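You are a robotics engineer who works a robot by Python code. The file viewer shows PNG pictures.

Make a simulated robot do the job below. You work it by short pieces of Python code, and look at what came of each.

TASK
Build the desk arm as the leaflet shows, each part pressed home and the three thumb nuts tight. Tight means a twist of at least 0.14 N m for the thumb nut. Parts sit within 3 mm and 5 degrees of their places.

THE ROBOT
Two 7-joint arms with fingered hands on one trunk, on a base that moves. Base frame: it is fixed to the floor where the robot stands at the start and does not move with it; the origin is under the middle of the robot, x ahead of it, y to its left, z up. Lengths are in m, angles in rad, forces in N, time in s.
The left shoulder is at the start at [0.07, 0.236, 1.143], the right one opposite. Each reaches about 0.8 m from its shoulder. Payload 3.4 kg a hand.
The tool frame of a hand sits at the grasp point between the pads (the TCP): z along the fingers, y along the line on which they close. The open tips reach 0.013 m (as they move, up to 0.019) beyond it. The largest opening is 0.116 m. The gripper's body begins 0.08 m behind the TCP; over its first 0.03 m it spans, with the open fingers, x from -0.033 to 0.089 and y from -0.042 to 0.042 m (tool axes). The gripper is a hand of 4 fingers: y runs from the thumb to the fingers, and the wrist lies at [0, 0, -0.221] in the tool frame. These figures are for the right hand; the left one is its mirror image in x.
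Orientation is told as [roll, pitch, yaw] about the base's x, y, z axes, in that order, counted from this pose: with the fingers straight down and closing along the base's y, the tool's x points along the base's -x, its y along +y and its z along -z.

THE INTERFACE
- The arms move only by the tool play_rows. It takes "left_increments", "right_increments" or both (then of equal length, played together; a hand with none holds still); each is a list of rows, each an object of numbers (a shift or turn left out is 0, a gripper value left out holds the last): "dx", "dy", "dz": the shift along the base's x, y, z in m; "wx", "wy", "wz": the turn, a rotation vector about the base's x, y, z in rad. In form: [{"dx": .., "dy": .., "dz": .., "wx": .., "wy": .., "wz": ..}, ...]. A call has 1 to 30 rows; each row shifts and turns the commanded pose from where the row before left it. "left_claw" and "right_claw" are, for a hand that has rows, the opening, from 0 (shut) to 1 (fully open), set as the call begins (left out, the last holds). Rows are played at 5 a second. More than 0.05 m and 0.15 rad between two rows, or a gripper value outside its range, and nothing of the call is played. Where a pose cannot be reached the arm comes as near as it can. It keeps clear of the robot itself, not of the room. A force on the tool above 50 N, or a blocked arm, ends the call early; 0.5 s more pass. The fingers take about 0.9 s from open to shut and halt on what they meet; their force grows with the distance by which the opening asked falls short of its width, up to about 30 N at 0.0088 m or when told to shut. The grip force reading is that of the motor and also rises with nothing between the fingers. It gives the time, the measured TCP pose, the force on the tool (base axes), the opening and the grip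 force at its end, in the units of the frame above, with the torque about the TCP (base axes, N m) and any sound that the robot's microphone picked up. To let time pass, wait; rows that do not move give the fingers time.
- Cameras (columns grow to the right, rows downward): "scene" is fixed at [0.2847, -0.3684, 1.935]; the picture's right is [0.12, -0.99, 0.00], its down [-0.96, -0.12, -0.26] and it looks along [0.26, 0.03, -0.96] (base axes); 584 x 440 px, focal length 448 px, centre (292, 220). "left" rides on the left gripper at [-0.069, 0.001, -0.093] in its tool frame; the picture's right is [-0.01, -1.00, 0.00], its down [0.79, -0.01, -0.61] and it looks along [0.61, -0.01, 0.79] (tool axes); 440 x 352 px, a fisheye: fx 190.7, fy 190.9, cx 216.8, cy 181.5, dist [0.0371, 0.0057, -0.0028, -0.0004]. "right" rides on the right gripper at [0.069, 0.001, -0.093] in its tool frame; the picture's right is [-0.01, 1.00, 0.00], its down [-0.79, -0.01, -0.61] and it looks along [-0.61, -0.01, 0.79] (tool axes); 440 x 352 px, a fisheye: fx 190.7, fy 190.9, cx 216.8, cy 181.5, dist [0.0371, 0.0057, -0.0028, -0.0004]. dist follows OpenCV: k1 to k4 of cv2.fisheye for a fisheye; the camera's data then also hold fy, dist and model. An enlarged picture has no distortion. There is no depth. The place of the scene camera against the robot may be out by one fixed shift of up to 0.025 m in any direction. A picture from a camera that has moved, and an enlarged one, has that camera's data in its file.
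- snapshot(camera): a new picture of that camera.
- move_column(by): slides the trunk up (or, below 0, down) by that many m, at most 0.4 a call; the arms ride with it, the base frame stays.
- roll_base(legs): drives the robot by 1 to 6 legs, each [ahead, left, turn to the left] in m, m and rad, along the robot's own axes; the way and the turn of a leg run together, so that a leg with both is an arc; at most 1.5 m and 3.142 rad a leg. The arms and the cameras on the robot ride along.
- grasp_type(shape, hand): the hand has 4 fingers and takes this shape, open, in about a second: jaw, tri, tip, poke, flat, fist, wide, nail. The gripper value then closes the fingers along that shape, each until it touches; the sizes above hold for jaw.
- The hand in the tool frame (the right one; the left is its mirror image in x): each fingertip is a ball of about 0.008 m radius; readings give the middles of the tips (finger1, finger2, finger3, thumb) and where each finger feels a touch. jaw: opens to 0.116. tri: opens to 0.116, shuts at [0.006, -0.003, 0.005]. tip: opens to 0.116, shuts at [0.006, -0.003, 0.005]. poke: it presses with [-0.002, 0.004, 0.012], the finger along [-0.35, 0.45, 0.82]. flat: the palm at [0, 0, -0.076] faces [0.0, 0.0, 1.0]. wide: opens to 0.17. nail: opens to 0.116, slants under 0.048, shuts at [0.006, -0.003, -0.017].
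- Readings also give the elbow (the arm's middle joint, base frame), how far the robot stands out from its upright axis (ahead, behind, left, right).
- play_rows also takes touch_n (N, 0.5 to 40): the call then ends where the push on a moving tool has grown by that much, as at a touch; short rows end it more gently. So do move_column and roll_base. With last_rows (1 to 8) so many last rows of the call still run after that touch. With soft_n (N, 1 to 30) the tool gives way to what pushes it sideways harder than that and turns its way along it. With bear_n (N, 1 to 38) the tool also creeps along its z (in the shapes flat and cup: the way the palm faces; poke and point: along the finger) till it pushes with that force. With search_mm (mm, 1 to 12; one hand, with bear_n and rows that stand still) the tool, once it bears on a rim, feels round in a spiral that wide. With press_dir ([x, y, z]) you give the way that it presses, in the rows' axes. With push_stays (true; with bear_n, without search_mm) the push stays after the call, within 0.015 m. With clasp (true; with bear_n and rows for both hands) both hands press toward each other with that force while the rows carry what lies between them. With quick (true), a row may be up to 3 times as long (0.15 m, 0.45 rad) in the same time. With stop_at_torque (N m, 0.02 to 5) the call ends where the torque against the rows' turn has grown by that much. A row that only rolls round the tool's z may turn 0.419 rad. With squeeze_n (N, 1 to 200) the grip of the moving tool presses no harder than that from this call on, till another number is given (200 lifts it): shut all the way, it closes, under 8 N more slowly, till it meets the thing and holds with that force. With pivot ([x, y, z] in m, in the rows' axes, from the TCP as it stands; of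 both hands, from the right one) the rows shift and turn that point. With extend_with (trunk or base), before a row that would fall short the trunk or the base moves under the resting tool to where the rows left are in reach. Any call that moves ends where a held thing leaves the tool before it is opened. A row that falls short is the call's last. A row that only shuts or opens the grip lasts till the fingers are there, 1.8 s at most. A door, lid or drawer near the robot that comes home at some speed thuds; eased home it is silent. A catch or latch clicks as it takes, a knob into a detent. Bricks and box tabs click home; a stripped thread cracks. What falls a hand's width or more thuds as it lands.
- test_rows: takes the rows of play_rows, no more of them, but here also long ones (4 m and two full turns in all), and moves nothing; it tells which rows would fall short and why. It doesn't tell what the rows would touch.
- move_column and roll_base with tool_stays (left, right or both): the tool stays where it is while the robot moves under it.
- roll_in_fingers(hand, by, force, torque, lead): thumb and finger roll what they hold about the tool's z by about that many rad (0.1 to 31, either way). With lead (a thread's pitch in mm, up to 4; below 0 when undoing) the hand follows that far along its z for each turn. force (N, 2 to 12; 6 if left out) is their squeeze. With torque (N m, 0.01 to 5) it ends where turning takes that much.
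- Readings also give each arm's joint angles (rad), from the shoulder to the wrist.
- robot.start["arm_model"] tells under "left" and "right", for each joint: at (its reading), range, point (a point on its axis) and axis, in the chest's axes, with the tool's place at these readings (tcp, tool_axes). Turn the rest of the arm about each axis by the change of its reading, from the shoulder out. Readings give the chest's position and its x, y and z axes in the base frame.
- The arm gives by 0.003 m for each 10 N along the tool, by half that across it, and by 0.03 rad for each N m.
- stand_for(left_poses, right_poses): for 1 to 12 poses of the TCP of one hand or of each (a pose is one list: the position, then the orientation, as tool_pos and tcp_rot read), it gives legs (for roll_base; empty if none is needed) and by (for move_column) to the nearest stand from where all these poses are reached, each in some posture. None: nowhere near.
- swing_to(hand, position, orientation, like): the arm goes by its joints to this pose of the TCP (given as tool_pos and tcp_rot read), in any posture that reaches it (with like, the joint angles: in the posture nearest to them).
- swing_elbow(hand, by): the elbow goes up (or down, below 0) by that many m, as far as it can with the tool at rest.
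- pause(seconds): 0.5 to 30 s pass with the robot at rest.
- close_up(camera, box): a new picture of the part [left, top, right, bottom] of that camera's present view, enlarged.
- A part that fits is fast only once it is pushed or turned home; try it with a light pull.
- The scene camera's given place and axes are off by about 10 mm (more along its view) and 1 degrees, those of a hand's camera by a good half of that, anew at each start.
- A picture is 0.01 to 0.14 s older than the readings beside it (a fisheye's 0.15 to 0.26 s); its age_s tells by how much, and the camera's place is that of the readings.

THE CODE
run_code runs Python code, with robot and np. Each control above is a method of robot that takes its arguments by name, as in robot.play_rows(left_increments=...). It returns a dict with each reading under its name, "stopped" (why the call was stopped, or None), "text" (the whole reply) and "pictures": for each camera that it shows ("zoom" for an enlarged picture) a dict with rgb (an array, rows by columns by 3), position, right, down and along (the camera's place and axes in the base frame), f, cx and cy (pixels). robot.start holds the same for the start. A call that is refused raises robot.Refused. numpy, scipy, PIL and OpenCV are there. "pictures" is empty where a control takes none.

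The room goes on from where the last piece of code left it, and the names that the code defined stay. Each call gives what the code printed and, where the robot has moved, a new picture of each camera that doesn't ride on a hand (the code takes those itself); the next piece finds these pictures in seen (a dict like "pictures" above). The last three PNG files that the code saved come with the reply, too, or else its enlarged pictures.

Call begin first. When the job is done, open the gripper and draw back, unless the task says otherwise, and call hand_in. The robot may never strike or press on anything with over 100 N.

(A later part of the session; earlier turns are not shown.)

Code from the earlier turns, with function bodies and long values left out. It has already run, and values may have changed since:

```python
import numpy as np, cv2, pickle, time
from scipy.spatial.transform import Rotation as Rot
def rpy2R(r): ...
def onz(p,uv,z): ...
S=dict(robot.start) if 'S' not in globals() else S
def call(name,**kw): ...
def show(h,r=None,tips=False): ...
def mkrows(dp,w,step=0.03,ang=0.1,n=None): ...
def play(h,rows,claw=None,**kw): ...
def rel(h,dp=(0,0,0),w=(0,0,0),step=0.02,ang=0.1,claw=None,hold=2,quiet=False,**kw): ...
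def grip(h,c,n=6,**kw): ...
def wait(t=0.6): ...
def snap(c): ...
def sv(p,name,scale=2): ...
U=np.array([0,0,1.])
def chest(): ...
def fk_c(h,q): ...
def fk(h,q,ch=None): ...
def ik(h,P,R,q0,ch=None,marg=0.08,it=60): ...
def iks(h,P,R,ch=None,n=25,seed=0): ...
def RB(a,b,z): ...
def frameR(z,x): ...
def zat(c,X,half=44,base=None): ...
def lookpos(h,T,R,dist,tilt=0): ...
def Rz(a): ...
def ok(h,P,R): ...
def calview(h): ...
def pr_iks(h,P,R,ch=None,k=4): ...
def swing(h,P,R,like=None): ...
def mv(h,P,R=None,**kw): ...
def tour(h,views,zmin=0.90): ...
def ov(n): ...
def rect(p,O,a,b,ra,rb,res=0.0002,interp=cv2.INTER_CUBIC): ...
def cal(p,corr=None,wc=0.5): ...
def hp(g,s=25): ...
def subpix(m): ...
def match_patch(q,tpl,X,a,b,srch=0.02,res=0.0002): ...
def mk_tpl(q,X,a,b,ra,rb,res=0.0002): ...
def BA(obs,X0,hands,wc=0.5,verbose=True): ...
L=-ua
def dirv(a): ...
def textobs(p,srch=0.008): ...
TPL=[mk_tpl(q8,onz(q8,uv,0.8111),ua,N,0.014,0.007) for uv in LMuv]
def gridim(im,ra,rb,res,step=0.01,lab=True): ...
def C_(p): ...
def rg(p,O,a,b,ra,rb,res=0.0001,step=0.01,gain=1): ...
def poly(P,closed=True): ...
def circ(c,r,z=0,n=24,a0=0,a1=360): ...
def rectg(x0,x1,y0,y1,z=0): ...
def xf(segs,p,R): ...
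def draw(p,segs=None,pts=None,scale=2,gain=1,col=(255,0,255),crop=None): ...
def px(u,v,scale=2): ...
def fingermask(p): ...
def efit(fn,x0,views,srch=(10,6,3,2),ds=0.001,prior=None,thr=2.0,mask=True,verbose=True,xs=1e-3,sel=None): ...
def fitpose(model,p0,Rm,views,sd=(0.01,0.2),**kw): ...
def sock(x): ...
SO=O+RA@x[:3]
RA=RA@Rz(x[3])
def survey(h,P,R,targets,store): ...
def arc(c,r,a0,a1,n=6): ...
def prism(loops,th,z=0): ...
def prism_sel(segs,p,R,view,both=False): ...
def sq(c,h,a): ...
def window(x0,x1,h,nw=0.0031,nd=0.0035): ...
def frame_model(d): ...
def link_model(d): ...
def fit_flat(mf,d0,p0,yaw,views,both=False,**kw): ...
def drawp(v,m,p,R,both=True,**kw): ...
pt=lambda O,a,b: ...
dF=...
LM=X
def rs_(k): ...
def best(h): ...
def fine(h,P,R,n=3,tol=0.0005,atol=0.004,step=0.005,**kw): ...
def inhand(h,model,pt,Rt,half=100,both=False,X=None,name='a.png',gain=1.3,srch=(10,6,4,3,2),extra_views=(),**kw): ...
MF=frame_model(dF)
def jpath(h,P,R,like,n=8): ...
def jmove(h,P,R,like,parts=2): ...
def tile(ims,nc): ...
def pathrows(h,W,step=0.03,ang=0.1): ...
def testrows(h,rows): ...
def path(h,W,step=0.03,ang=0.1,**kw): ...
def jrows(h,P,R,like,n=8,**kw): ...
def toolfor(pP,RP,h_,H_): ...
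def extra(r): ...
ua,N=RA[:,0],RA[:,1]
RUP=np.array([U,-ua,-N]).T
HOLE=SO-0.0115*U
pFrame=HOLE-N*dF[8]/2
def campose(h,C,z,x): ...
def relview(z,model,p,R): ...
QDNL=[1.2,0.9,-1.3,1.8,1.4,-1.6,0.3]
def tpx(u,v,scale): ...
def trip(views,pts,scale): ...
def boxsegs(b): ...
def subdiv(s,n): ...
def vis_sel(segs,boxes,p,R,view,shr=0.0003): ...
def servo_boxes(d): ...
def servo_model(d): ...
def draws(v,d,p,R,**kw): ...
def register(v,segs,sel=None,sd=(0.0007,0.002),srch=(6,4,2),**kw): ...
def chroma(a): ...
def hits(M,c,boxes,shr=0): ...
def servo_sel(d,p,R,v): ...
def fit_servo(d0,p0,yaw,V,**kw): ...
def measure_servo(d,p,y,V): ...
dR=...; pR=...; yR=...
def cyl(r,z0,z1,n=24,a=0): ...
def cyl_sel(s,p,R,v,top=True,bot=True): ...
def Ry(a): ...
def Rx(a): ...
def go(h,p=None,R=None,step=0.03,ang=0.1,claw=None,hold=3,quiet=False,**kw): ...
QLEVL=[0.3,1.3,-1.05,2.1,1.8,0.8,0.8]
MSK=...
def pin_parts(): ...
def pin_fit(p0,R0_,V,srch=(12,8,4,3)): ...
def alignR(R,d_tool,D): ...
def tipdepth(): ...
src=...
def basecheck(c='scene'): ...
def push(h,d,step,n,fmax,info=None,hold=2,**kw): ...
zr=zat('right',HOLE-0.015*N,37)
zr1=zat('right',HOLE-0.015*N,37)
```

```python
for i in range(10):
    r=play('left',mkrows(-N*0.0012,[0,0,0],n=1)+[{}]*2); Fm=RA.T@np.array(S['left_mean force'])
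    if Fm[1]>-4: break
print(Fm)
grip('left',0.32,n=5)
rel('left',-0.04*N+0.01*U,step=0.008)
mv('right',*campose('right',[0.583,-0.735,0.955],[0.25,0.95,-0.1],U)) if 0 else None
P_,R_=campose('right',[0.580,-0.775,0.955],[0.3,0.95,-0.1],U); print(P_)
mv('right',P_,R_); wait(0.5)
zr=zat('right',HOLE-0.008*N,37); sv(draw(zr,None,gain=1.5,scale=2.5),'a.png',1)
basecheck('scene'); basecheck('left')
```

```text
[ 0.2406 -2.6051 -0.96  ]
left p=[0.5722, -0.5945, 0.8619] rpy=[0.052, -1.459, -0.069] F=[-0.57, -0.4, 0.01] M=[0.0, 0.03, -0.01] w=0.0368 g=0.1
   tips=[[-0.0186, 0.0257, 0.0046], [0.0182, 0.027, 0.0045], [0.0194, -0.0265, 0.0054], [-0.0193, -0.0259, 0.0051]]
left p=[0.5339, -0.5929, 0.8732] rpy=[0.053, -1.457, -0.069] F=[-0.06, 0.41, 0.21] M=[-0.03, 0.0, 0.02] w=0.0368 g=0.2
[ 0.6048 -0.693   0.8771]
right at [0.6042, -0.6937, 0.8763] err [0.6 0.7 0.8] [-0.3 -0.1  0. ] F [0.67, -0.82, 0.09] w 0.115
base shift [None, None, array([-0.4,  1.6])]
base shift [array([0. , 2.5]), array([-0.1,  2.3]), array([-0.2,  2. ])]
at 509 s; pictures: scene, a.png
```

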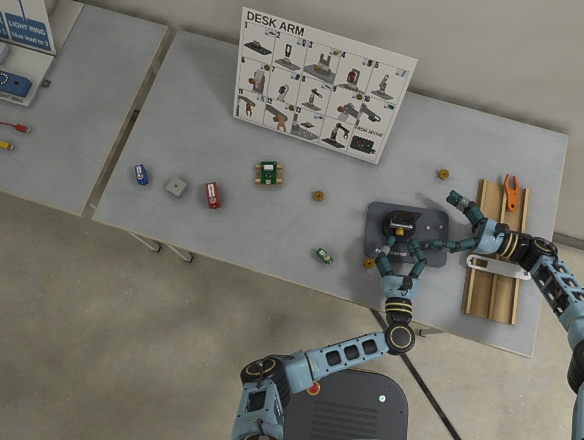

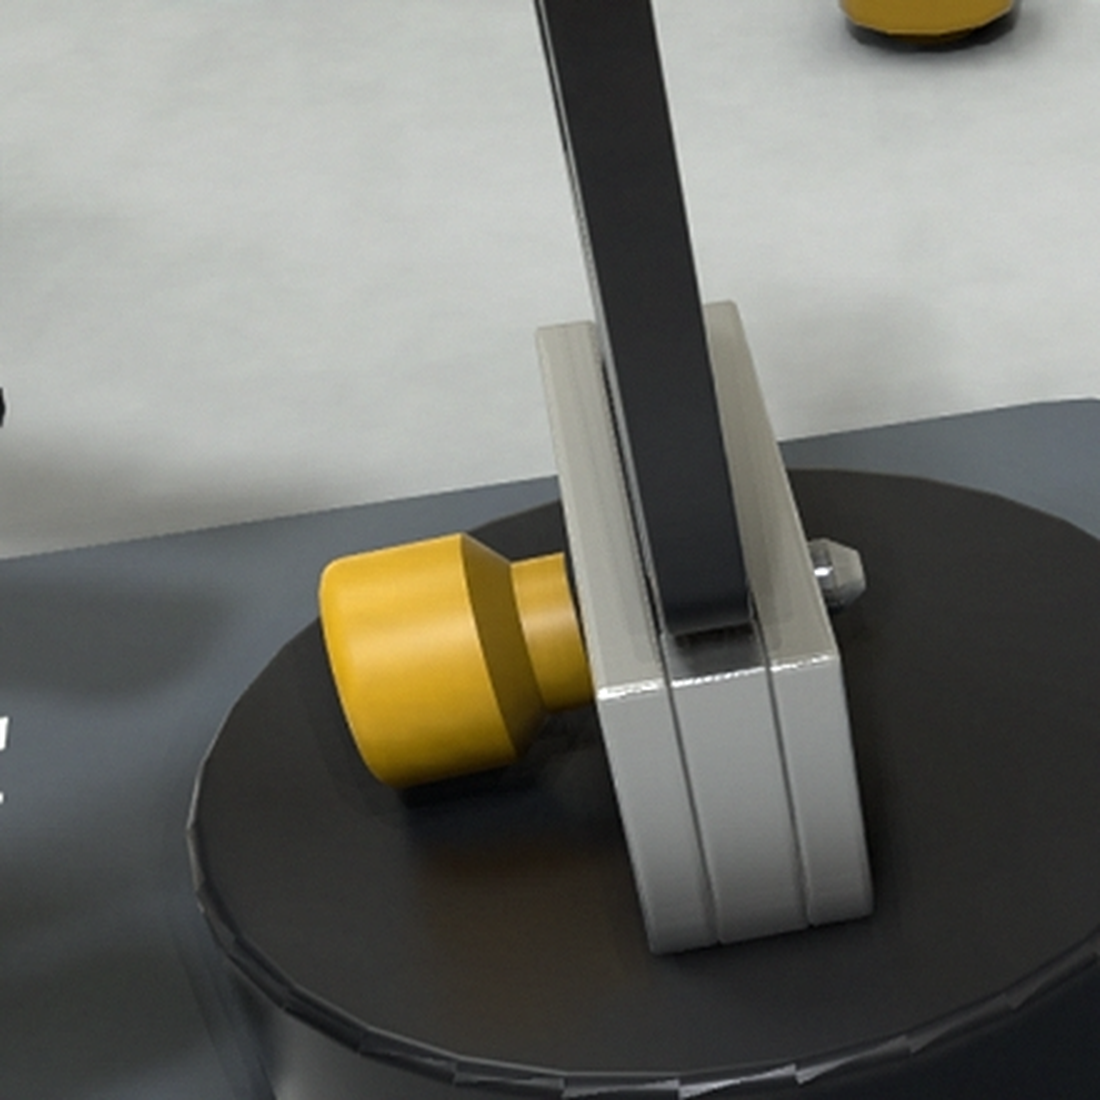

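```python
Pk=np.array([0.5718,-0.5948,0.8619]); Rk=rpy2R([0.052,-1.459,-0.069])
go('left',Pk-0.015*N,Rk,step=0.008); go('left',Pk,Rk,step=0.004,touch_n=4)
grip('left',0.0,n=6,squeeze_n=15)
push('left',-N,0.001,5,2.5,tipdepth)
zr=zat('right',HOLE-0.008*N,37); sv(draw(zr,None,gain=1.5,scale=1.5),'a.png',1)
```

```text
left at [0.556, -0.5937, 0.8611] err [ 0.8 -0.8  0.8] [0.  0.1 0. ] F [-0.07, 0.37, -0.01] w 0.0368
left at [0.573, -0.5961, 0.8619] err [-1.2  1.3  0. ] [ 0.  -0.   0.1] F [0.25, -0.43, 0.04] w 0.0368
left p=[0.5731, -0.596, 0.8619] rpy=[0.051, -1.459, -0.069] F=[0.32, 0.1, 0.28] M=[0.0, -0.02, -0.02] w=0.0045 g=14.3
   tips=[[-0.0186, 0.006, 0.0045], [0.0196, 0.0138, 0.0038], [0.0184, -0.0147, 0.0032], [-0.0191, -0.0053, 0.0025]]
   0 [-0.2 23.3 -1.1] F [0.6 0.2 0.5] M [0.03, -0.02, 0.02]
   1 [-0.1 23.2 -1.5] F [-0.2  0.2  1.1] M [-0.01, 0.0, 0.0]
   2 [ 0.8 21.2 -1.8] F [-0.   0.7  0.5] M [0.03, -0.01, 0.03]
   3 [ 0.9 20.5 -1.9] F [ 0.2 -0.1  0.5] M [-0.01, -0.02, 0.0]
   4 [ 0.  19.4 -0.5] F [-0.5 -0.3  0.2] M [-0.03, 0.0, -0.02]
at 518 s; pictures: scene, a.png
```

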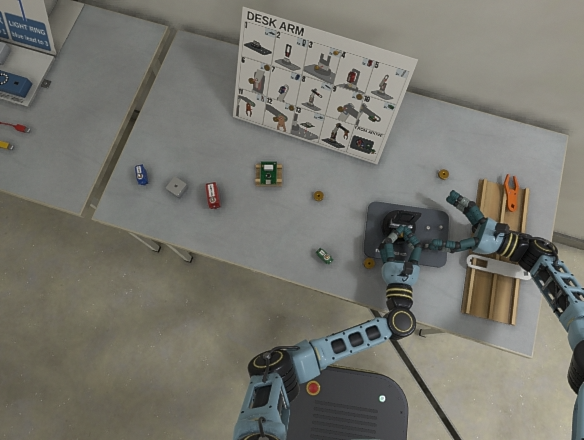

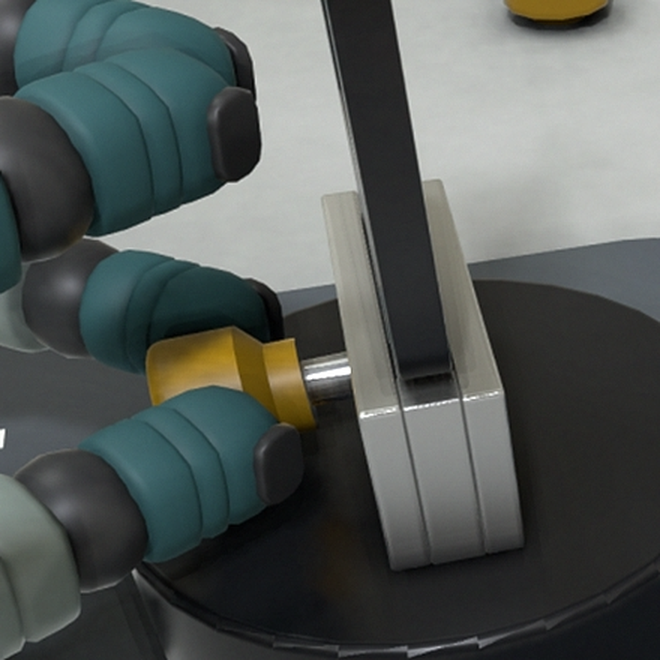

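```python
push('left',N,0.0015,8,3,tipdepth)
mv('right',[0.57,-0.76,0.97]); print(S['right_joint angles'])
Rd=frameR(-U+0.2*N+0.15*L,-L)
pr_iks('right',[0.595,-0.615,0.96],Rd)
jpath('right',[0.55,-0.72,1.02],Rd,[1.5,0.5,-1.5,1.4,-1.6,1.4,0.8],6)
```

```text
0 [ 0.7 21.  -0.9] F [-0.  -0.2 -0.1] M [-0.02, -0.05, -0.01]
   1 [-0.9 21.2 -1.6] F [-0.3 -0.1 -0.1] M [-0.06, 0.03, -0.02]
   2 [ 0.4 23.  -2. ] F [-0.1 -0.1 -0.3] M [-0.03, -0.01, -0.03]
   3 [ 0.6 24.5 -1.2] F [ 0.5 -0.5  0.4] M [-0.01, 0.07, 0.0]
   4 [ 0.5 24.7 -0.9] F [ 0.6 -1.6 -0.2] M [0.01, 0.07, -0.03]
   5 [ 0.5 25.6 -0.9] F [-0.9 -5.3 -0.2] M [0.02, 0.13, 0.0]
right at [0.5691, -0.7597, 0.9692] err [ 0.9 -0.3  0.8] [0. 0. 0.] F [-0.68, -0.07, 0.69] w 0.115
[1.377, 0.922, -1.944, 1.216, 0.302, 1.026, 2.573]
   marg 0.68 [ 1.53  0.28 -1.56  1.18  1.47 -1.31 -2.25] [ 0.33 -0.86  1.18]
   marg 0.66 [ 1.7   0.26 -1.84  1.18  1.72 -1.16 -2.26] [ 0.33 -0.86  1.22]
   marg 0.56 [ 1.37  0.26 -1.31  1.18 -1.89  1.45  0.86] [ 0.33 -0.86  1.15]
   marg 0.19 [ 0.95 -0.08 -0.49  1.18  0.42 -1.81 -2.6 ] [ 0.3  -0.78  1.06]
   marg 0.19 [ 2.    0.08 -2.38  1.18 -0.84  0.88  0.73] [ 0.32 -0.81  1.29]
   marg 0.08 [ 0.94 -0.11 -0.44  1.18 -2.78  1.83  0.51] [ 0.3  -0.77  1.05]
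q1 [ 1.59  0.69 -1.47  1.59 -1.61  1.45  0.88] 9.895980052431102e-07
  0.00 [ 0.568 -0.759  0.971] z [ 0.3   0.95 -0.1 ] wrist [ 0.5  -0.97  0.99] elbow [ 0.24 -1.01  1.15]
  0.17 [ 0.529 -0.713  0.979] z [ 0.05  0.97 -0.22] wrist [ 0.52 -0.93  1.03] elbow [ 0.25 -1.    1.15]
  0.33 [ 0.496 -0.689  0.978] z [-0.15  0.9  -0.4 ] wrist [ 0.53 -0.89  1.07] elbow [ 0.26 -1.    1.16]
  0.50 [ 0.481 -0.684  0.972] z [-0.24  0.75 -0.61] wrist [ 0.53 -0.85  1.11] elbow [ 0.27 -0.99  1.17]
  0.67 [ 0.486 -0.692  0.971] z [-0.2   0.56 -0.81] wrist [ 0.53 -0.81  1.15] elbow [ 0.28 -0.98  1.18]
  0.83 [ 0.512 -0.706  0.985] z [-0.05  0.34 -0.94] wrist [ 0.52 -0.78  1.19] elbow [ 0.28 -0.97  1.19]
  1.00 [ 0.55 -0.72  1.02] z [ 0.2   0.14 -0.97] wrist [ 0.51 -0.75  1.23] elbow [ 0.29 -0.96  1.2 ]
at 525 s; pictures: scene
```

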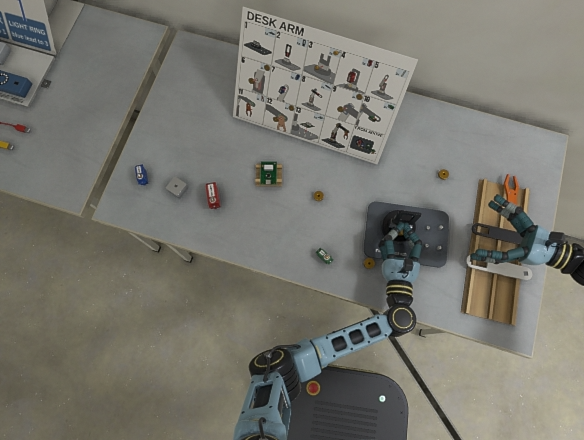

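```python
grip('right',0.0,n=5,squeeze_n=20)
mv('right',[0.56,-0.80,0.99])
jrows('right',[0.55,-0.78,1.02],Rd,[1.5,0.5,-1.5,1.4,-1.6,1.4,0.8],6)
top=HOLE+0.0024*N+dF[1]*U
Pt=top-Rd@np.array([0.019,0,0.0125])
mv('right',Pt+0.04*U,Rd); go('right',Pt+0.008*U,Rd,step=0.008,touch_n=3)
z=zat('right',top,60); sv(draw(z,pts=[top],gain=1.5,scale=1.5),'a.png',1)
sv(draw(zat('left',top,60),pts=[top],gain=1.5,scale=1.5),'b.png',1)
```

```text
right p=[0.569, -0.7598, 0.9692] rpy=[-0.036, 1.475, -1.913] F=[0.05, -0.06, -0.01] M=[-0.03, 0.04, -0.02] w=0.0 g=19.7
   tips=[[0.0192, 0.0064, 0.0054], [-0.019, 0.0038, 0.0043], [-0.0191, -0.006, 0.0038], [0.0195, -0.0046, 0.0046]]
right at [0.5601, -0.7994, 0.9919] err [-0.1 -0.6 -1.9] [0. 0. 0.] F [-0.18, -0.58, 0.52] w 0.0
right p=[0.551, -0.7797, 1.02] rpy=[-0.203, -0.143, 1.58] F=[0.5, 0.4, 0.3] M=[-0.02, 0.01, 0.0] w=0.0 g=20.1
   q [1.957, 0.799, -1.96, 1.614, -1.339, 1.211, 0.731] elbow [0.26, -0.9895, 1.2643]
right at [0.5918, -0.5759, 1.0002] err [ 1.2 -2.9 -0.8] [ 0.1  0.  -0.1] F [0.14, 0.32, 0.07] w 0.0
right at [0.5933, -0.5805, 0.9671] err [-0.3  1.7  0.3] [-0.2 -0.2  0.3] F [0.06, 0.3, 0.29] w 0.0
at 545 s; pictures: scene, a.png, b.png
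```

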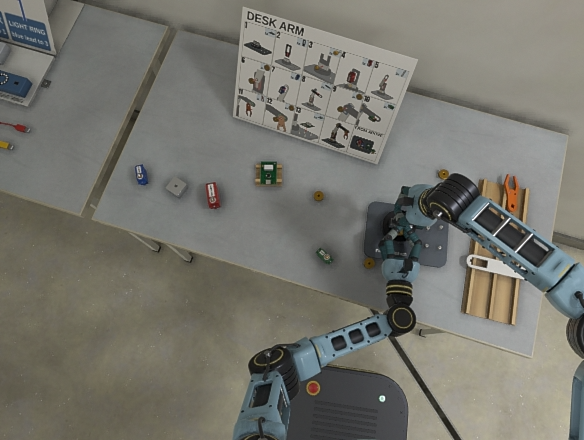

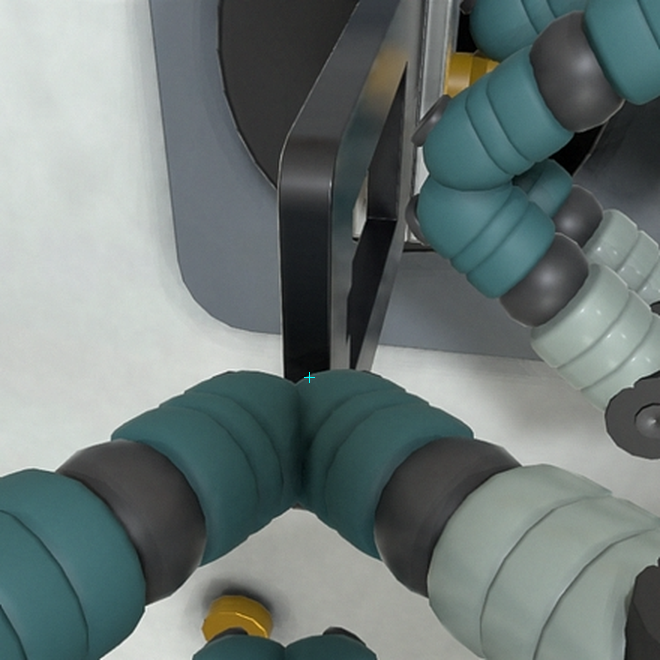

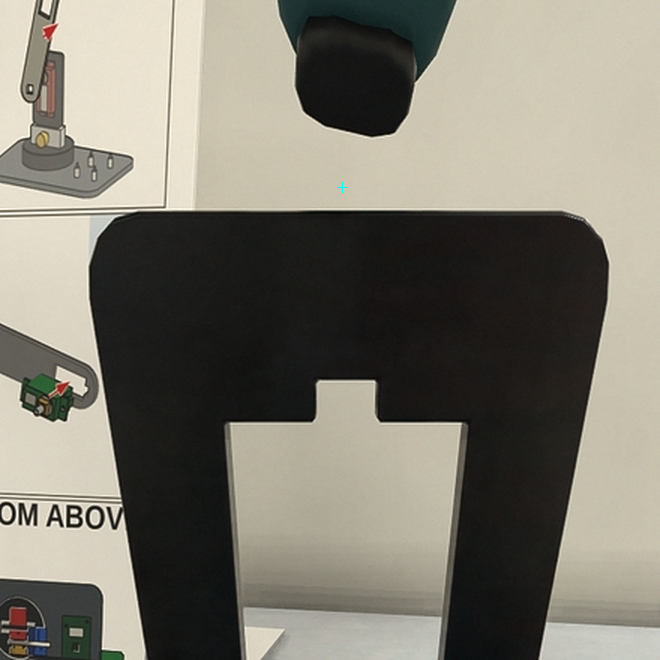

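```python
r=rel('right',[0,0,-0.016],step=0.002,touch_n=3)
r=play('right',[{}]*10,bear_n=22,press_dir=[0,0,-1],push_stays=True); show('right',r)
r=play('left',[{}]*3,0.0,squeeze_n=30); show('left',r)
for i in range(12):
    r=play('left',mkrows(N*0.0015,[0,0,0],n=1)+[{}]*2,touch_n=12); Fm=RA.T@np.array(S['left_mean force']); t=tipdepth(); print('  ',t,Fm.round(1),'right',S['right_wrist_force'],*extra(r))
    if Fm[1]<-24 or t[1]>29 or r['stopped']: break
sv(draw(zat('right',HOLE,50),gain=1.5,scale=1.5),'a.png',1)
```

```text
right p=[0.5927, -0.5804, 0.9568] rpy=[-0.196, -0.146, 1.571] F=[-0.2, 0.2, 1.0] M=[-0.01, 0.0, -0.03] w=0.0 g=6.7
   stopped in row 7 (right hand): the force on the tool changed by as much as was asked; the commanded pose now lies on the row's line, as far along as the tool got
right p=[0.5922, -0.5793, 0.9558] rpy=[-0.208, -0.137, 1.572] F=[0.32, -0.44, 17.84] M=[-0.35, -0.08, -0.03] w=0.0 g=9.8
   right_still pressing with: 22
left p=[0.5742, -0.5952, 0.8627] rpy=[0.045, -1.461, -0.061] F=[-0.13, 0.0, -0.08] M=[0.04, 0.05, 0.0] w=0.0052 g=29.7
   right_still pressing with: 22
   [ 0.  26.1 -0.4] [-1.8 -3.9  1.3] right [-0.5, 0.0, 22.6] right_still pressing with: 22
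   [ 0.2 26.6  0. ] [-1.5 -5.9 -0.7] right [-0.2, 1.0, 21.9] right_still pressing with: 22
   [ 0.7 26.7 -0. ] [ -2.1 -10.    1.1] right [0.6, 1.1, 20.4] right_still pressing with: 22
   [ 0.7 26.7 -0.2] [ -2.5 -12.    1.6] right [0.7, 0.0, 22.5] right_still pressing with: 22
   [ 0.5 27.1 -0. ] [ -2.2 -14.2  -0.7] right [0.5, -1.1, 21.8] right_still pressing with: 22
   [ 0.4 27.3 -0.1] [ -2.3 -16.4   0.2] right [0.8, -0.1, 19.8] right_still pressing with: 22
   [ 0.5 27.4 -0.2] [ -2.4 -18.4   0.5] right [0.8, -0.8, 20.2] right_still pressing with: 22
   [ 1.3 27.2 -0.6] [ -1.8 -20.5   0.9] right [1.0, -0.7, 19.8] right_still pressing with: 22
   [ 1.  27.6  0.1] [ -1.6 -24.1  -0.1] right [1.9, 0.4, 21.7] right_still pressing with: 22
at 558 s; pictures: scene, a.png
```

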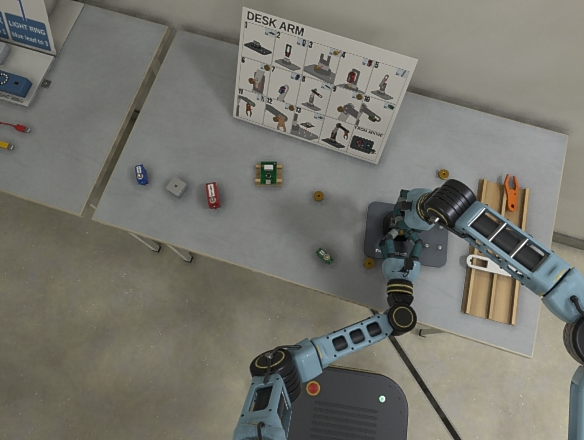

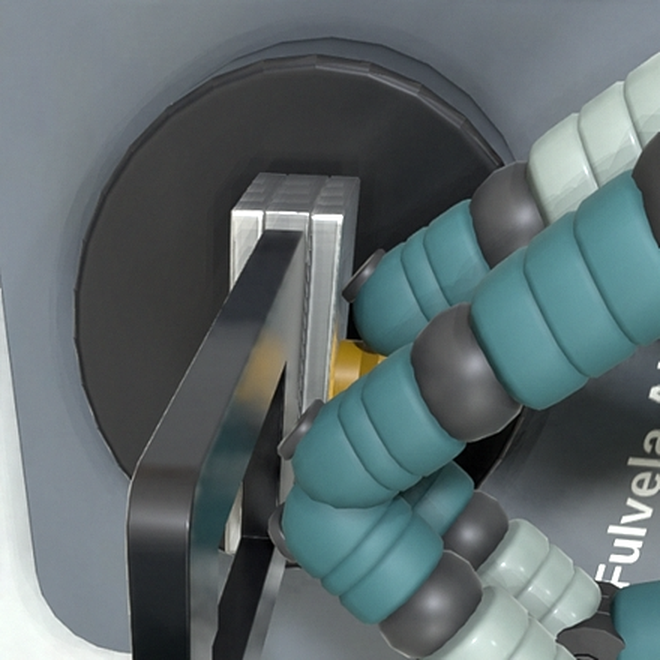

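```python
for i in range(22):
    Fm=RA.T@np.array(S['left_mean force'])
    r=play('left',mkrows(-N*(0.002 if Fm[1]<-5 else 0.001),[0,0,0],n=1)+[{}]*2); Fm=RA.T@np.array(S['left_mean force']); t=tipdepth(); print('  ',t,Fm.round(1),*extra(r))
    if Fm[1]>2.5 or t[1]<22: break
sv(draw(zat('right',HOLE,40),gain=1.5,scale=1.5),'a.png',1)
```

```text
[ 1.  27.6  0.4] [ -2.  -20.6  -1.9] right_still pressing with: 22
   [ 1.  27.5  0.3] [ -1.5 -17.4  -0. ] right_still pressing with: 22
   [ 0.9 27.4  0.5] [ -1.8 -14.5  -1.6] right_still pressing with: 22
   [ 0.4 27.2  0.3] [ -1.9 -11.1  -0.1] right_still pressing with: 22
   [ 0.5 26.7  0.5] [-0.5 -6.7  0.7] right_still pressing with: 22
   [ 0.9 26.1  0.1] [-0.5 -2.7  0.5] right_still pressing with: 22
   [ 0.9 26.  -0. ] [-2.1 -2.6  1.7] right_still pressing with: 22
   [ 1.3 25.9  0.1] [-1.1 -0.4  1.2] right_still pressing with: 22
   [-0.1 24.7 -1. ] [-1.5  0.7  0.8] right_still pressing with: 22
   [-0.1 24.6 -1.1] [-1.5  1.1  0.8] right_still pressing with: 22
   [ 0.2 23.1  0.1] [-0.5  0.3  0.2] right_still pressing with: 22
   [ 0.3 21.5 -0.3] [-1.4 -0.   0.6] right_still pressing with: 22
at 566 s; pictures: scene, a.png
```

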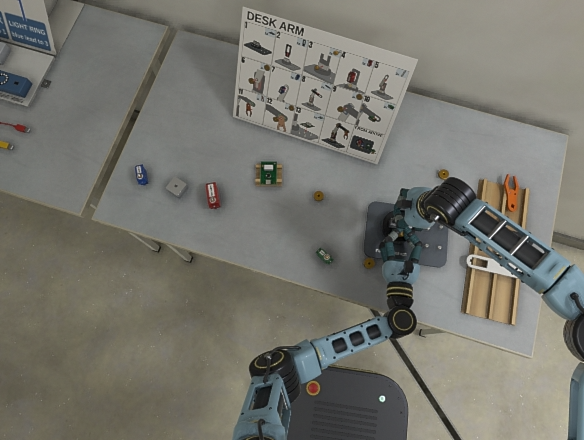

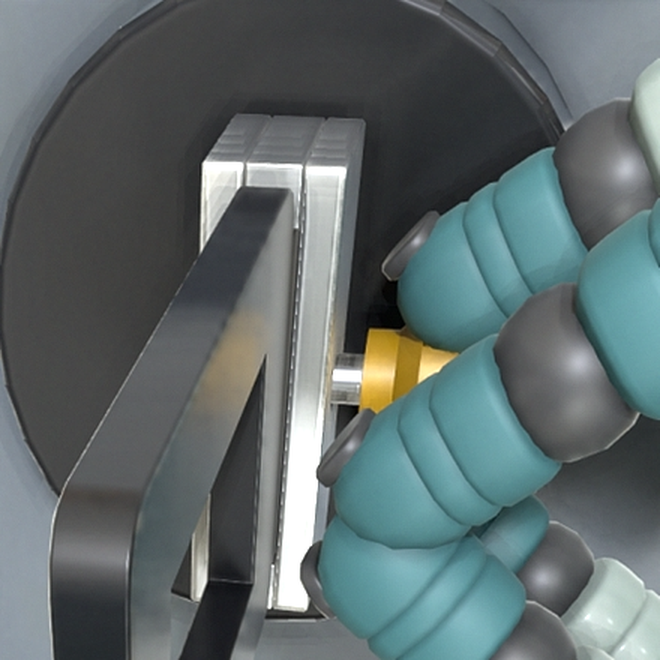

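```python
push('left',N,0.0015,10,7,tipdepth)
grip('left',0.32,n=5)
rel('left',-0.03*N+0.004*U,step=0.008)
rel('right',0.04*U,step=0.01)
mv('left',[0.49,-0.59,0.92],frameR(N,-U),claw=1)
mv('right',[0.55,-0.70,0.97],frameR(-U+0.2*N+0.3*L,-L),claw=1); wait(0.6)
src=r'''
MBASE=np.concatenate([xf(rectg(-.0267,.0267,-.0083,.0083),np.array([0,0,.0115]),np.eye(3))])
LMloc=(LM-HOLE)@RA if 'LMloc' not in globals() else LMloc
def locbase(views,update=True):
    """planar pose of the base from the lettering in the given zooms"""
    global HOLE,RA,ua,N,LM,SO,RUP,pFrame
    D=[]
    for p in views:
        q=C_(p); d=[]
        for j in range(3):
            uv,s=match_patch(q,TPL[j],LM[j],ua,N,0.012); d.append((RA.T@(onz(q,uv,LM[j][2])-LM[j]))[:2] if s>0.75 else [np.nan]*2)
        D.append(d)
    D=np.array(D); print((D*1000).round(1).reshape(len(D),-1))
    th=np.nanmean((D[:,2,1]-D[:,0,1])/(LMloc[2,0]-LMloc[0,0])); t=np.nanmean(D[:,1],0)
    print('turn deg',np.degrees(th),'shift',t*1000)
    if update:
        c=LM[1]+RA@np.r_[t,0]; RA=RA@Rz(th); ua,N=RA[:,0],RA[:,1]; HOLE=c-RA@LMloc[1]; LM=HOLE+LMloc@RA.T; SO=HOLE+0.0115*U
        RUP=np.array([U,-ua,-N]).T; pFrame=HOLE-N*dF[8]/2
def loc(X): return (RA.T@(np.array(X)-HOLE)*1000).round(1)
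def W_(u,n,z): return HOLE+RA@np.array([u,n,z])/1000
'''
open('/workdir/tools19.py','w').write(src); exec(src)
locbase([zat('left',LM[1],56),zat('right',LM[1],56),zat('scene',LM[1],48)])
V=[zat('left',HOLE+0.05*U,70),zat('right',HOLE+0.05*U,70)]
p1,R1=fitpose(MF,pFrame,RUP,V,sel=[prism_sel(MF,pFrame,RUP,v) for v in V],srch=(6,4,3,2))
print(loc(p1),np.degrees(Rot.from_matrix(RA.T@R1@RUP.T@RA).as_rotvec()))
sv(tile([drawp(v,MF,p1,R1,gain=1.5,scale=1.6) for v in V],2),'a.png',1)
```

```text
0 [ 0.5 22.  -0.2] F [-2.7 -1.6  0.4] M [0.05, 0.02, 0.04] right_still pressing with: 22
   1 [ 1.5 23.2 -0.9] F [-2.3 -2.   1.8] M [0.07, 0.02, 0.01] right_still pressing with: 22
   2 [-0.  26.  -0.7] F [-2.3 -2.1  1.6] M [0.02, 0.01, 0.02] right_still pressing with: 22
   3 [ 0.1 26.3 -0.6] F [-3.  -3.8  2.7] M [0.08, 0.1, 0.02] right_still pressing with: 22
   4 [ 0.4 26.6 -0.4] F [-2.9 -5.9  1.9] M [0.07, 0.13, -0.01] right_still pressing with: 22
   5 [ 0.3 26.8 -0.6] F [-3.3 -8.1  4. ] M [0.06, 0.12, 0.02] right_still pressing with: 22
left p=[0.5749, -0.5966, 0.8629] rpy=[0.071, -1.454, -0.087] F=[-0.57, 0.28, 0.67] M=[-0.01, 0.0, -0.03] w=0.0379 g=0.1
   tips=[[-0.0189, 0.0273, 0.0035], [0.0187, 0.0275, 0.0049], [0.0191, -0.0274, 0.0038], [-0.0188, -0.0267, 0.0039]]
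   right_still pressing with: 22
left p=[0.549, -0.5943, 0.8665] rpy=[0.071, -1.454, -0.087] F=[-0.46, 0.19, 0.3] M=[0.03, 0.03, 0.01] w=0.0379 g=0.0
   right_still pressing with: 22
right p=[0.5914, -0.5802, 0.9864] rpy=[-0.198, -0.146, 1.57] F=[-0.37, 0.07, 0.17] M=[-0.02, -0.02, -0.03] w=0.0 g=19.6
left at [0.4896, -0.5898, 0.9221] err [ 0.4 -0.2 -2.1] [ 0. -0. -0.] F [-0.24, 0.27, 0.29] w 0.1161
right at [0.5506, -0.6999, 0.9672] err [-0.6 -0.1  2.8] [-0.   0.1 -0. ] F [-0.43, -0.64, 0.21] w 0.1155
[[-0.   2.2 -0.1  1.9 -0.2  1.7]
 [ 2.4  2.8  2.1  2.6  1.9  2.4]
 [ nan  nan -0.5  2.  -0.4  1.7]]
turn deg -0.36790120287014993 shift [0.5123 2.1644]
efit n=922/1984 med|r|=0.42px inl=0.87
[-0.6 -1.7 -1.4] [0.1822 0.0366 0.4575]
at 581 s; pictures: scene, a.png
```

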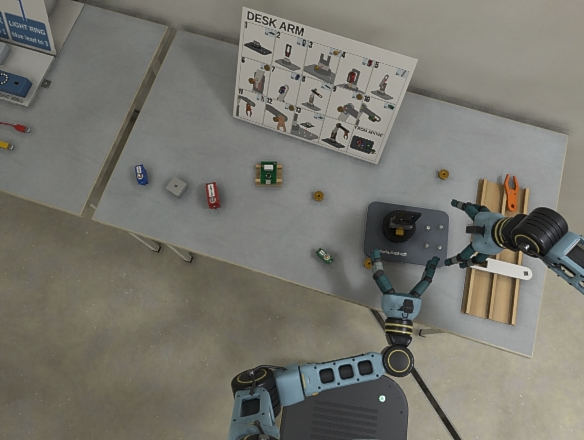

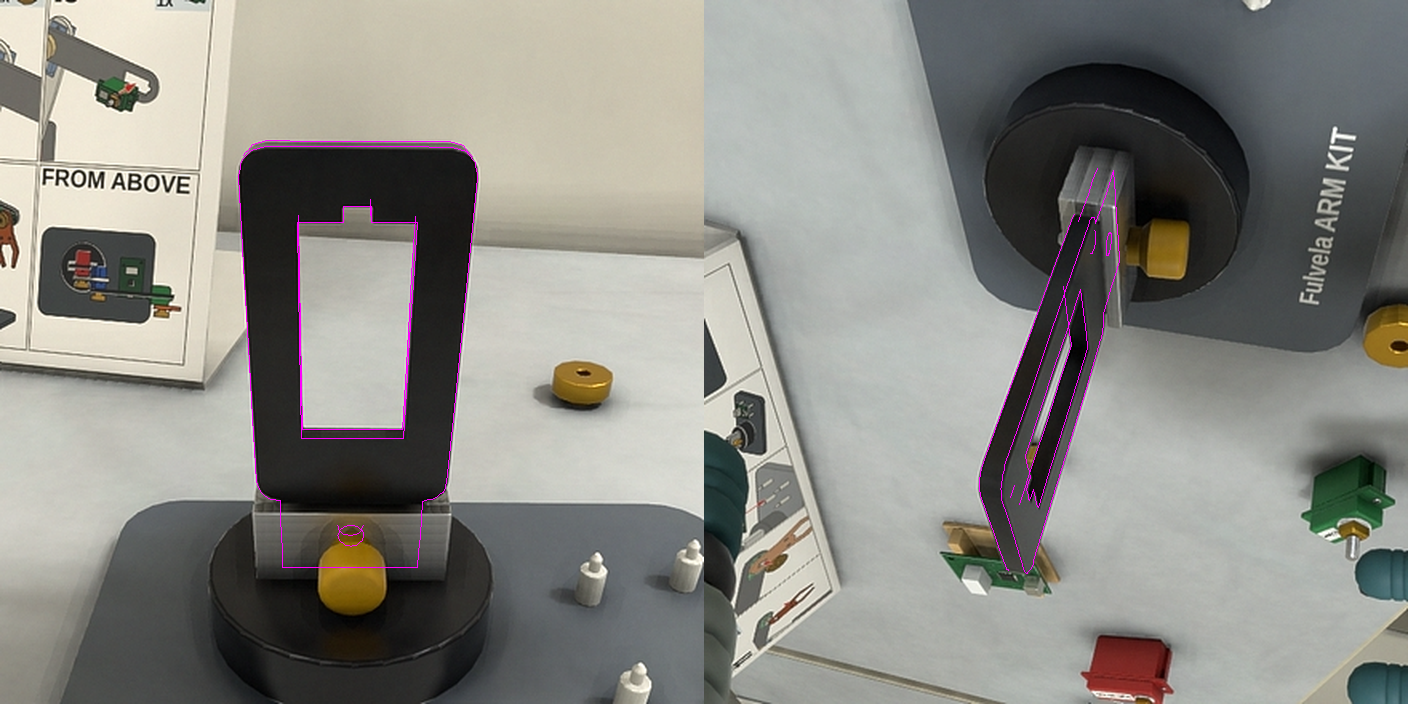

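```python
HOLE=HOLE-0.00076*ua; LM=HOLE+LMloc@RA.T; SO=HOLE+0.0115*U; pFrame=HOLE-N*dF[8]/2-0.001*U
mv('right',[0.42,-0.80,1.0],frameR(-U,-L))
mv('left',[0.45,-0.50,0.96],frameR(dirv(-10),-U))
mv('left',[0.50,-0.28,0.99],frameR(dirv(-30),-U)); print(S['left_joint angles'])
RR=Rz(yR); Rg=frameR(-U,-RR[:,0])
jrows('left',[0.45,-0.25,0.98],frameR(-U,-dirv(-130)),QDNL)
r=call('roll_base',legs=[[-0.005,0.22,0],[0.10,0,0]]); print(S['robot x, y, heading'],extra(r))
Pg=pR+RR@[(dR[0]+dR[1])/2,0,0]+(0.0045-0.0025)*U
mv('left',Pg+0.08*U,Rg,claw=0.4); mv('left',Pg+0.03*U,Rg,step=0.01)
z=zat('left',pR+RR@[-0.017,0,-0.01],70)
zq=register(z,xf(servo_model(dR),pR,RR),servo_sel(dR,pR,RR,z),feat=chroma,thr=4,srch=(10,6,3,2)); print(zq['reg']*1000)
sv(draws(z,dR,pR,RR,gain=1.5,scale=1.6),'a.png',1)
```

```text
right at [0.4179, -0.7992, 1.0014] err [ 2.1 -0.8 -1.4] [ 0.1 -0.2  0. ] F [-0.86, -0.67, -0.14] w 0.1155
left at [0.4481, -0.4975, 0.9617] err [ 1.9 -2.5 -1.7] [-0.1  0.4 -0. ] F [-0.41, 0.25, 0.44] w 0.1161
left at [0.4984, -0.2803, 0.9877] err [1.6 0.3 2.3] [ 0.1 -0.1  0.3] F [-0.13, 0.12, 0.04] w 0.1161
[0.215, 1.63, -0.967, 2.047, 1.295, 0.686, 1.52]
left p=[0.4514, -0.248, 0.9812] rpy=[0.003, -0.002, -2.295] F=[0.9, 0.4, -0.2] M=[-0.01, -0.01, 0.02] w=0.1161 g=0.1
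   q [1.395, 1.265, -1.34, 1.913, 1.541, -1.642, -0.056] elbow [0.1948, -0.0824, 1.1827]
[0.1028, -0.3486, -0.027] []
left at [0.6223, -0.1121, 0.9234] err [-0.9 -0.2  0.5] [-0.3  0.1  0.3] F [0.08, -0.23, -0.06] w 0.0462
left at [0.6217, -0.113, 0.8729] err [-0.3  0.7  1. ] [0.2 0.  0.1] F [0.3, -0.03, -0.2] w 0.0465
[ 0.3824 -0.2852 -0.4586 -1.2306  0.5833  1.4316]
at 600 s; pictures: scene, a.png
```

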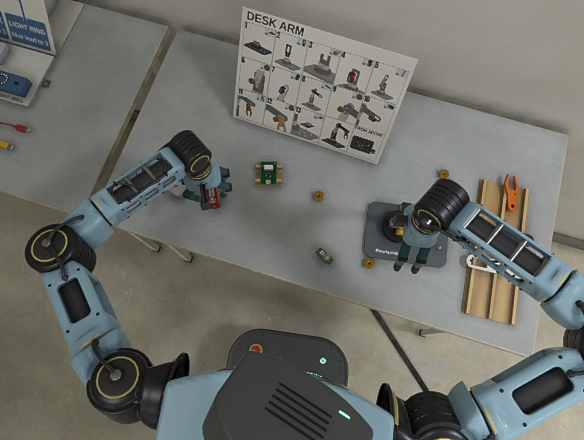

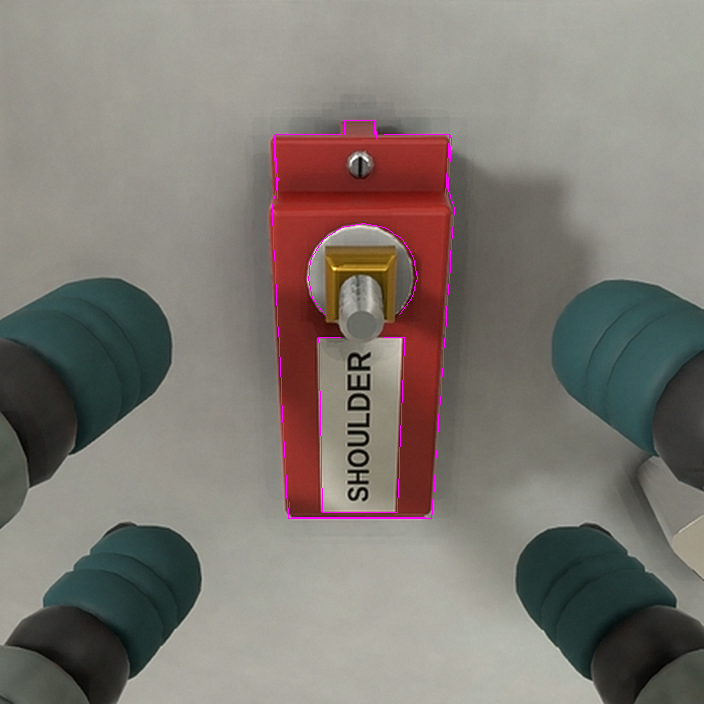

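```python
src=r'''
def servo_inhand(h,d,h_,H_,half=75,extra_views=(),name='a.png',srch=(12,8,4,3,2)):
    b=snap(h); q=cal(b); tp,tR=q['tp'],q['tR']; p0=tp+tR@h_; R_=tR@H_
    z=zat(h,p0+R_@[(d[0]+d[1])/2,0,-0.008],half,b); V=[z]+list(extra_views); m=servo_model(d)
    p1,R1=fitpose(m,p0,R_,V,sel=[servo_sel(d,p0,R_,v) for v in V],srch=srch,feat=chroma,thr=4,sd=(0.005,0.1))
    if name: sv(tile([draws(v,d,p1,R1,gain=1.5,scale=1.6) for v in V],2),name,1)
    a,B=tR.T@(p1-tp),tR.T@R1
    print('in hand',(a*1000).round(2),np.degrees(Rot.from_matrix(B@H_.T).as_rotvec()).round(2))
    return a,B
'''
open('/workdir/tools20.py','w').write(src); exec(src)
go('left',Pg+0.004*U,Rg,step=0.006,touch_n=4)
fine('left',Pg,Rg,n=3,tol=0.0006,touch_n=4)
grip('left',0.0,n=7,squeeze_n=22); print(S.get('left_touch'))
rel('left',[0,0,0.03],step=0.005,hold=3); print(S.get('left_touch'))
HR=np.diag([-1.,1,-1]); hR=Rg.T@(pR-Pg); print(hR)
hR,HR=servo_inhand('left',dR,hR,HR)
```

```text
left at [0.6216, -0.1125, 0.8488] err [-0.2  0.2 -0.9] [ 0.2  0.  -0.3] F [0.09, 0.22, 0.09] w 0.0465
fine err mm [-0.14  0.69 -0.56] deg [0.16 0.34 0.08] F [0.0, -0.04, -0.27]
left p=[0.6217, -0.1128, 0.8441] rpy=[0.004, 0.004, -2.844] F=[-0.15, 0.09, 0.1] M=[0.0, -0.02, -0.01] w=0.0237 g=21.8
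   tips=[[-0.0192, 0.0165, 0.004], [0.0186, 0.0167, 0.0044], [0.0193, -0.0176, 0.0035], [-0.0187, -0.0174, 0.003]]
[[-0.0191, 0.0129, 0.0043], [0.0187, 0.0128, 0.0034], [0.0182, -0.0138, 0.004], [-0.0191, -0.0132, 0.0029]]
left p=[0.6209, -0.1127, 0.8731] rpy=[0.004, 0.004, -2.844] F=[-0.07, -0.09, -0.42] M=[-0.03, -0.02, -0.03] w=0.0237 g=22.3
[[-0.0193, 0.0128, 0.0043], [0.0184, 0.0133, 0.0041], [0.0183, -0.0132, 0.0038], [-0.0193, -0.0137, 0.0032]]
[-0.017  0.     0.002]
efit n=298/1128 med|r|=0.30px inl=0.80
in hand [-17.03  -0.25   2.1 ] [ 0.11 -0.69  0.32]
at 609 s; pictures: scene, a.png
```

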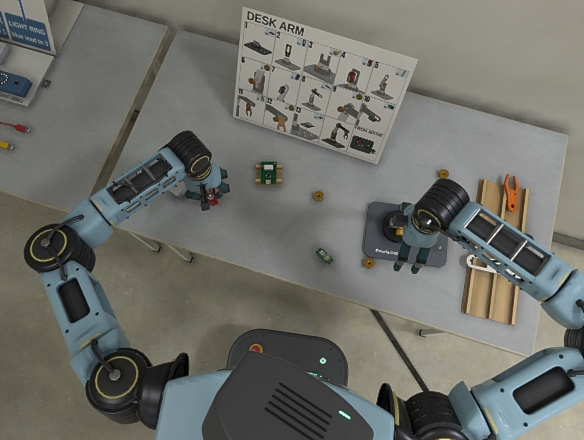

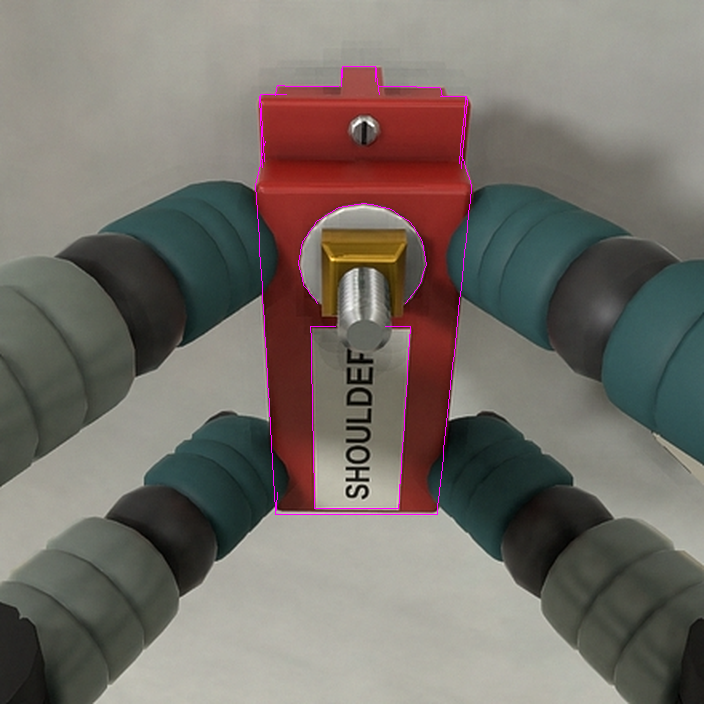

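```python
mv('left',[0.60,-0.10,0.96]); mv('left',[0.56,-0.05,1.02],frameR(-U,-dirv(-110)))
jrows('left',[0.60,-0.08,1.01],frameR(dirv(-20),-U),QLEVL)
r=call('roll_base',legs=[[-0.10,0,0],[0.005,-0.22,0]]); print(S['robot x, y, heading'],extra(r)); show('left'); show('right')
OBS3=campose('right',[0.565,-0.82,0.96],[0.05,0.5,-0.87],-L); print(OBS3[0])
path('right',[([0.50,-0.76,0.97],OBS3[1]),OBS3])
def servo_seat(pP_,RP_,dwin,d):
    return pP_+RP_@[(dwin[0]+dwin[1])/2-(d[0]+d[1])/2,0,d[4]+d[5]]
pRs=servo_seat(pFrame,RUP,dF[5:7],dR); print(loc(pRs))
P,R=toolfor(pRs-0.040*N,RUP,hR,HR)
path('left',[([0.48,-0.50,0.96],frameR(dirv(-10),-U)),(P-0.02*N,R)])
go('left',P,R,step=0.008,touch_n=3)
zr=zat('right',pRs-0.01*N-0.017*U,45)
hR,HR=servo_inhand('left',dR,hR,HR,name=None)
tp,tR=best('left'); zl=zat('left',pRs+0.0*N,60)
sv(tile([draw(v,np.concatenate([xf(MF[prism_sel(MF,pFrame,RUP,v)],pFrame,RUP),xf(servo_model(dR)[servo_sel(dR,tp+tR@hR,tR@HR,v)],tp+tR@hR,tR@HR)]),gain=1.5) for v in(zl,zr)],2),'a.png',1)
```

```text
left at [0.5997, -0.1002, 0.9611] err [ 0.3  0.2 -1.1] [0. 0. 0.] F [-0.67, 0.18, -0.31] w 0.0237
left at [0.5613, -0.0496, 1.0198] err [-1.3 -0.4  0.2] [ 0.3 -0.1 -0.1] F [-0.34, -0.15, -0.7] w 0.0237
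left p=[0.6004, -0.0789, 1.0104] rpy=[0.237, -1.565, -0.609] F=[0.2, 0.3, -1.4] M=[0.0, 0.04, 0.01] w=0.0237 g=22.2
   q [0.452, 1.623, -1.185, 2.241, 1.792, 0.71, 1.009] elbow [0.2004, 0.1585, 1.1893]
[0.0009, -0.5556, -0.027] []
left p=[0.4966, -0.2863, 1.0105] rpy=[-0.317, -1.567, -0.05] F=[-0.2, -1.0, -0.3] M=[-0.01, 0.0, 0.0] w=0.0237 g=21.9
right p=[0.4191, -0.7864, 1.0023] rpy=[0.003, 0.005, 1.55] F=[0.0, 1.4, 0.2] M=[0.0, 0.0, 0.01] w=0.1155 g=0.0
[ 0.5705 -0.7139  0.9139]
right p=[0.5716, -0.7186, 0.9118] rpy=[-0.048, -0.526, 1.573] F=[0.3, -0.1, -0.7] M=[-0.01, -0.02, 0.0] w=0.1155 g=0.0
   q [1.555, 0.682, -1.85, 1.255, -0.995, 1.018, 0.344] elbow [0.2922, -0.951, 1.187]
[  0.  -14.1  75.1]
left p=[0.5193, -0.5942, 0.8998] rpy=[-0.502, -1.559, 0.47] F=[0.2, -1.2, -1.3] M=[0.04, 0.03, 0.02] w=0.0237 g=21.5
   q [0.442, 0.206, -1.335, 1.571, 2.032, 1.265, 0.087] elbow [0.2009, -0.3012, 0.9524]
left at [0.5376, -0.5919, 0.9002] err [ 1.3 -2.3  0.2] [ 0.1 -0.   0.1] F [-0.05, -0.16, -0.57] w 0.0237
efit n=291/1124 med|r|=0.42px inl=0.75
in hand [-17.19  -0.25   2.19] [1.21 0.8  0.16]
at 630 s; pictures: scene, a.png
```

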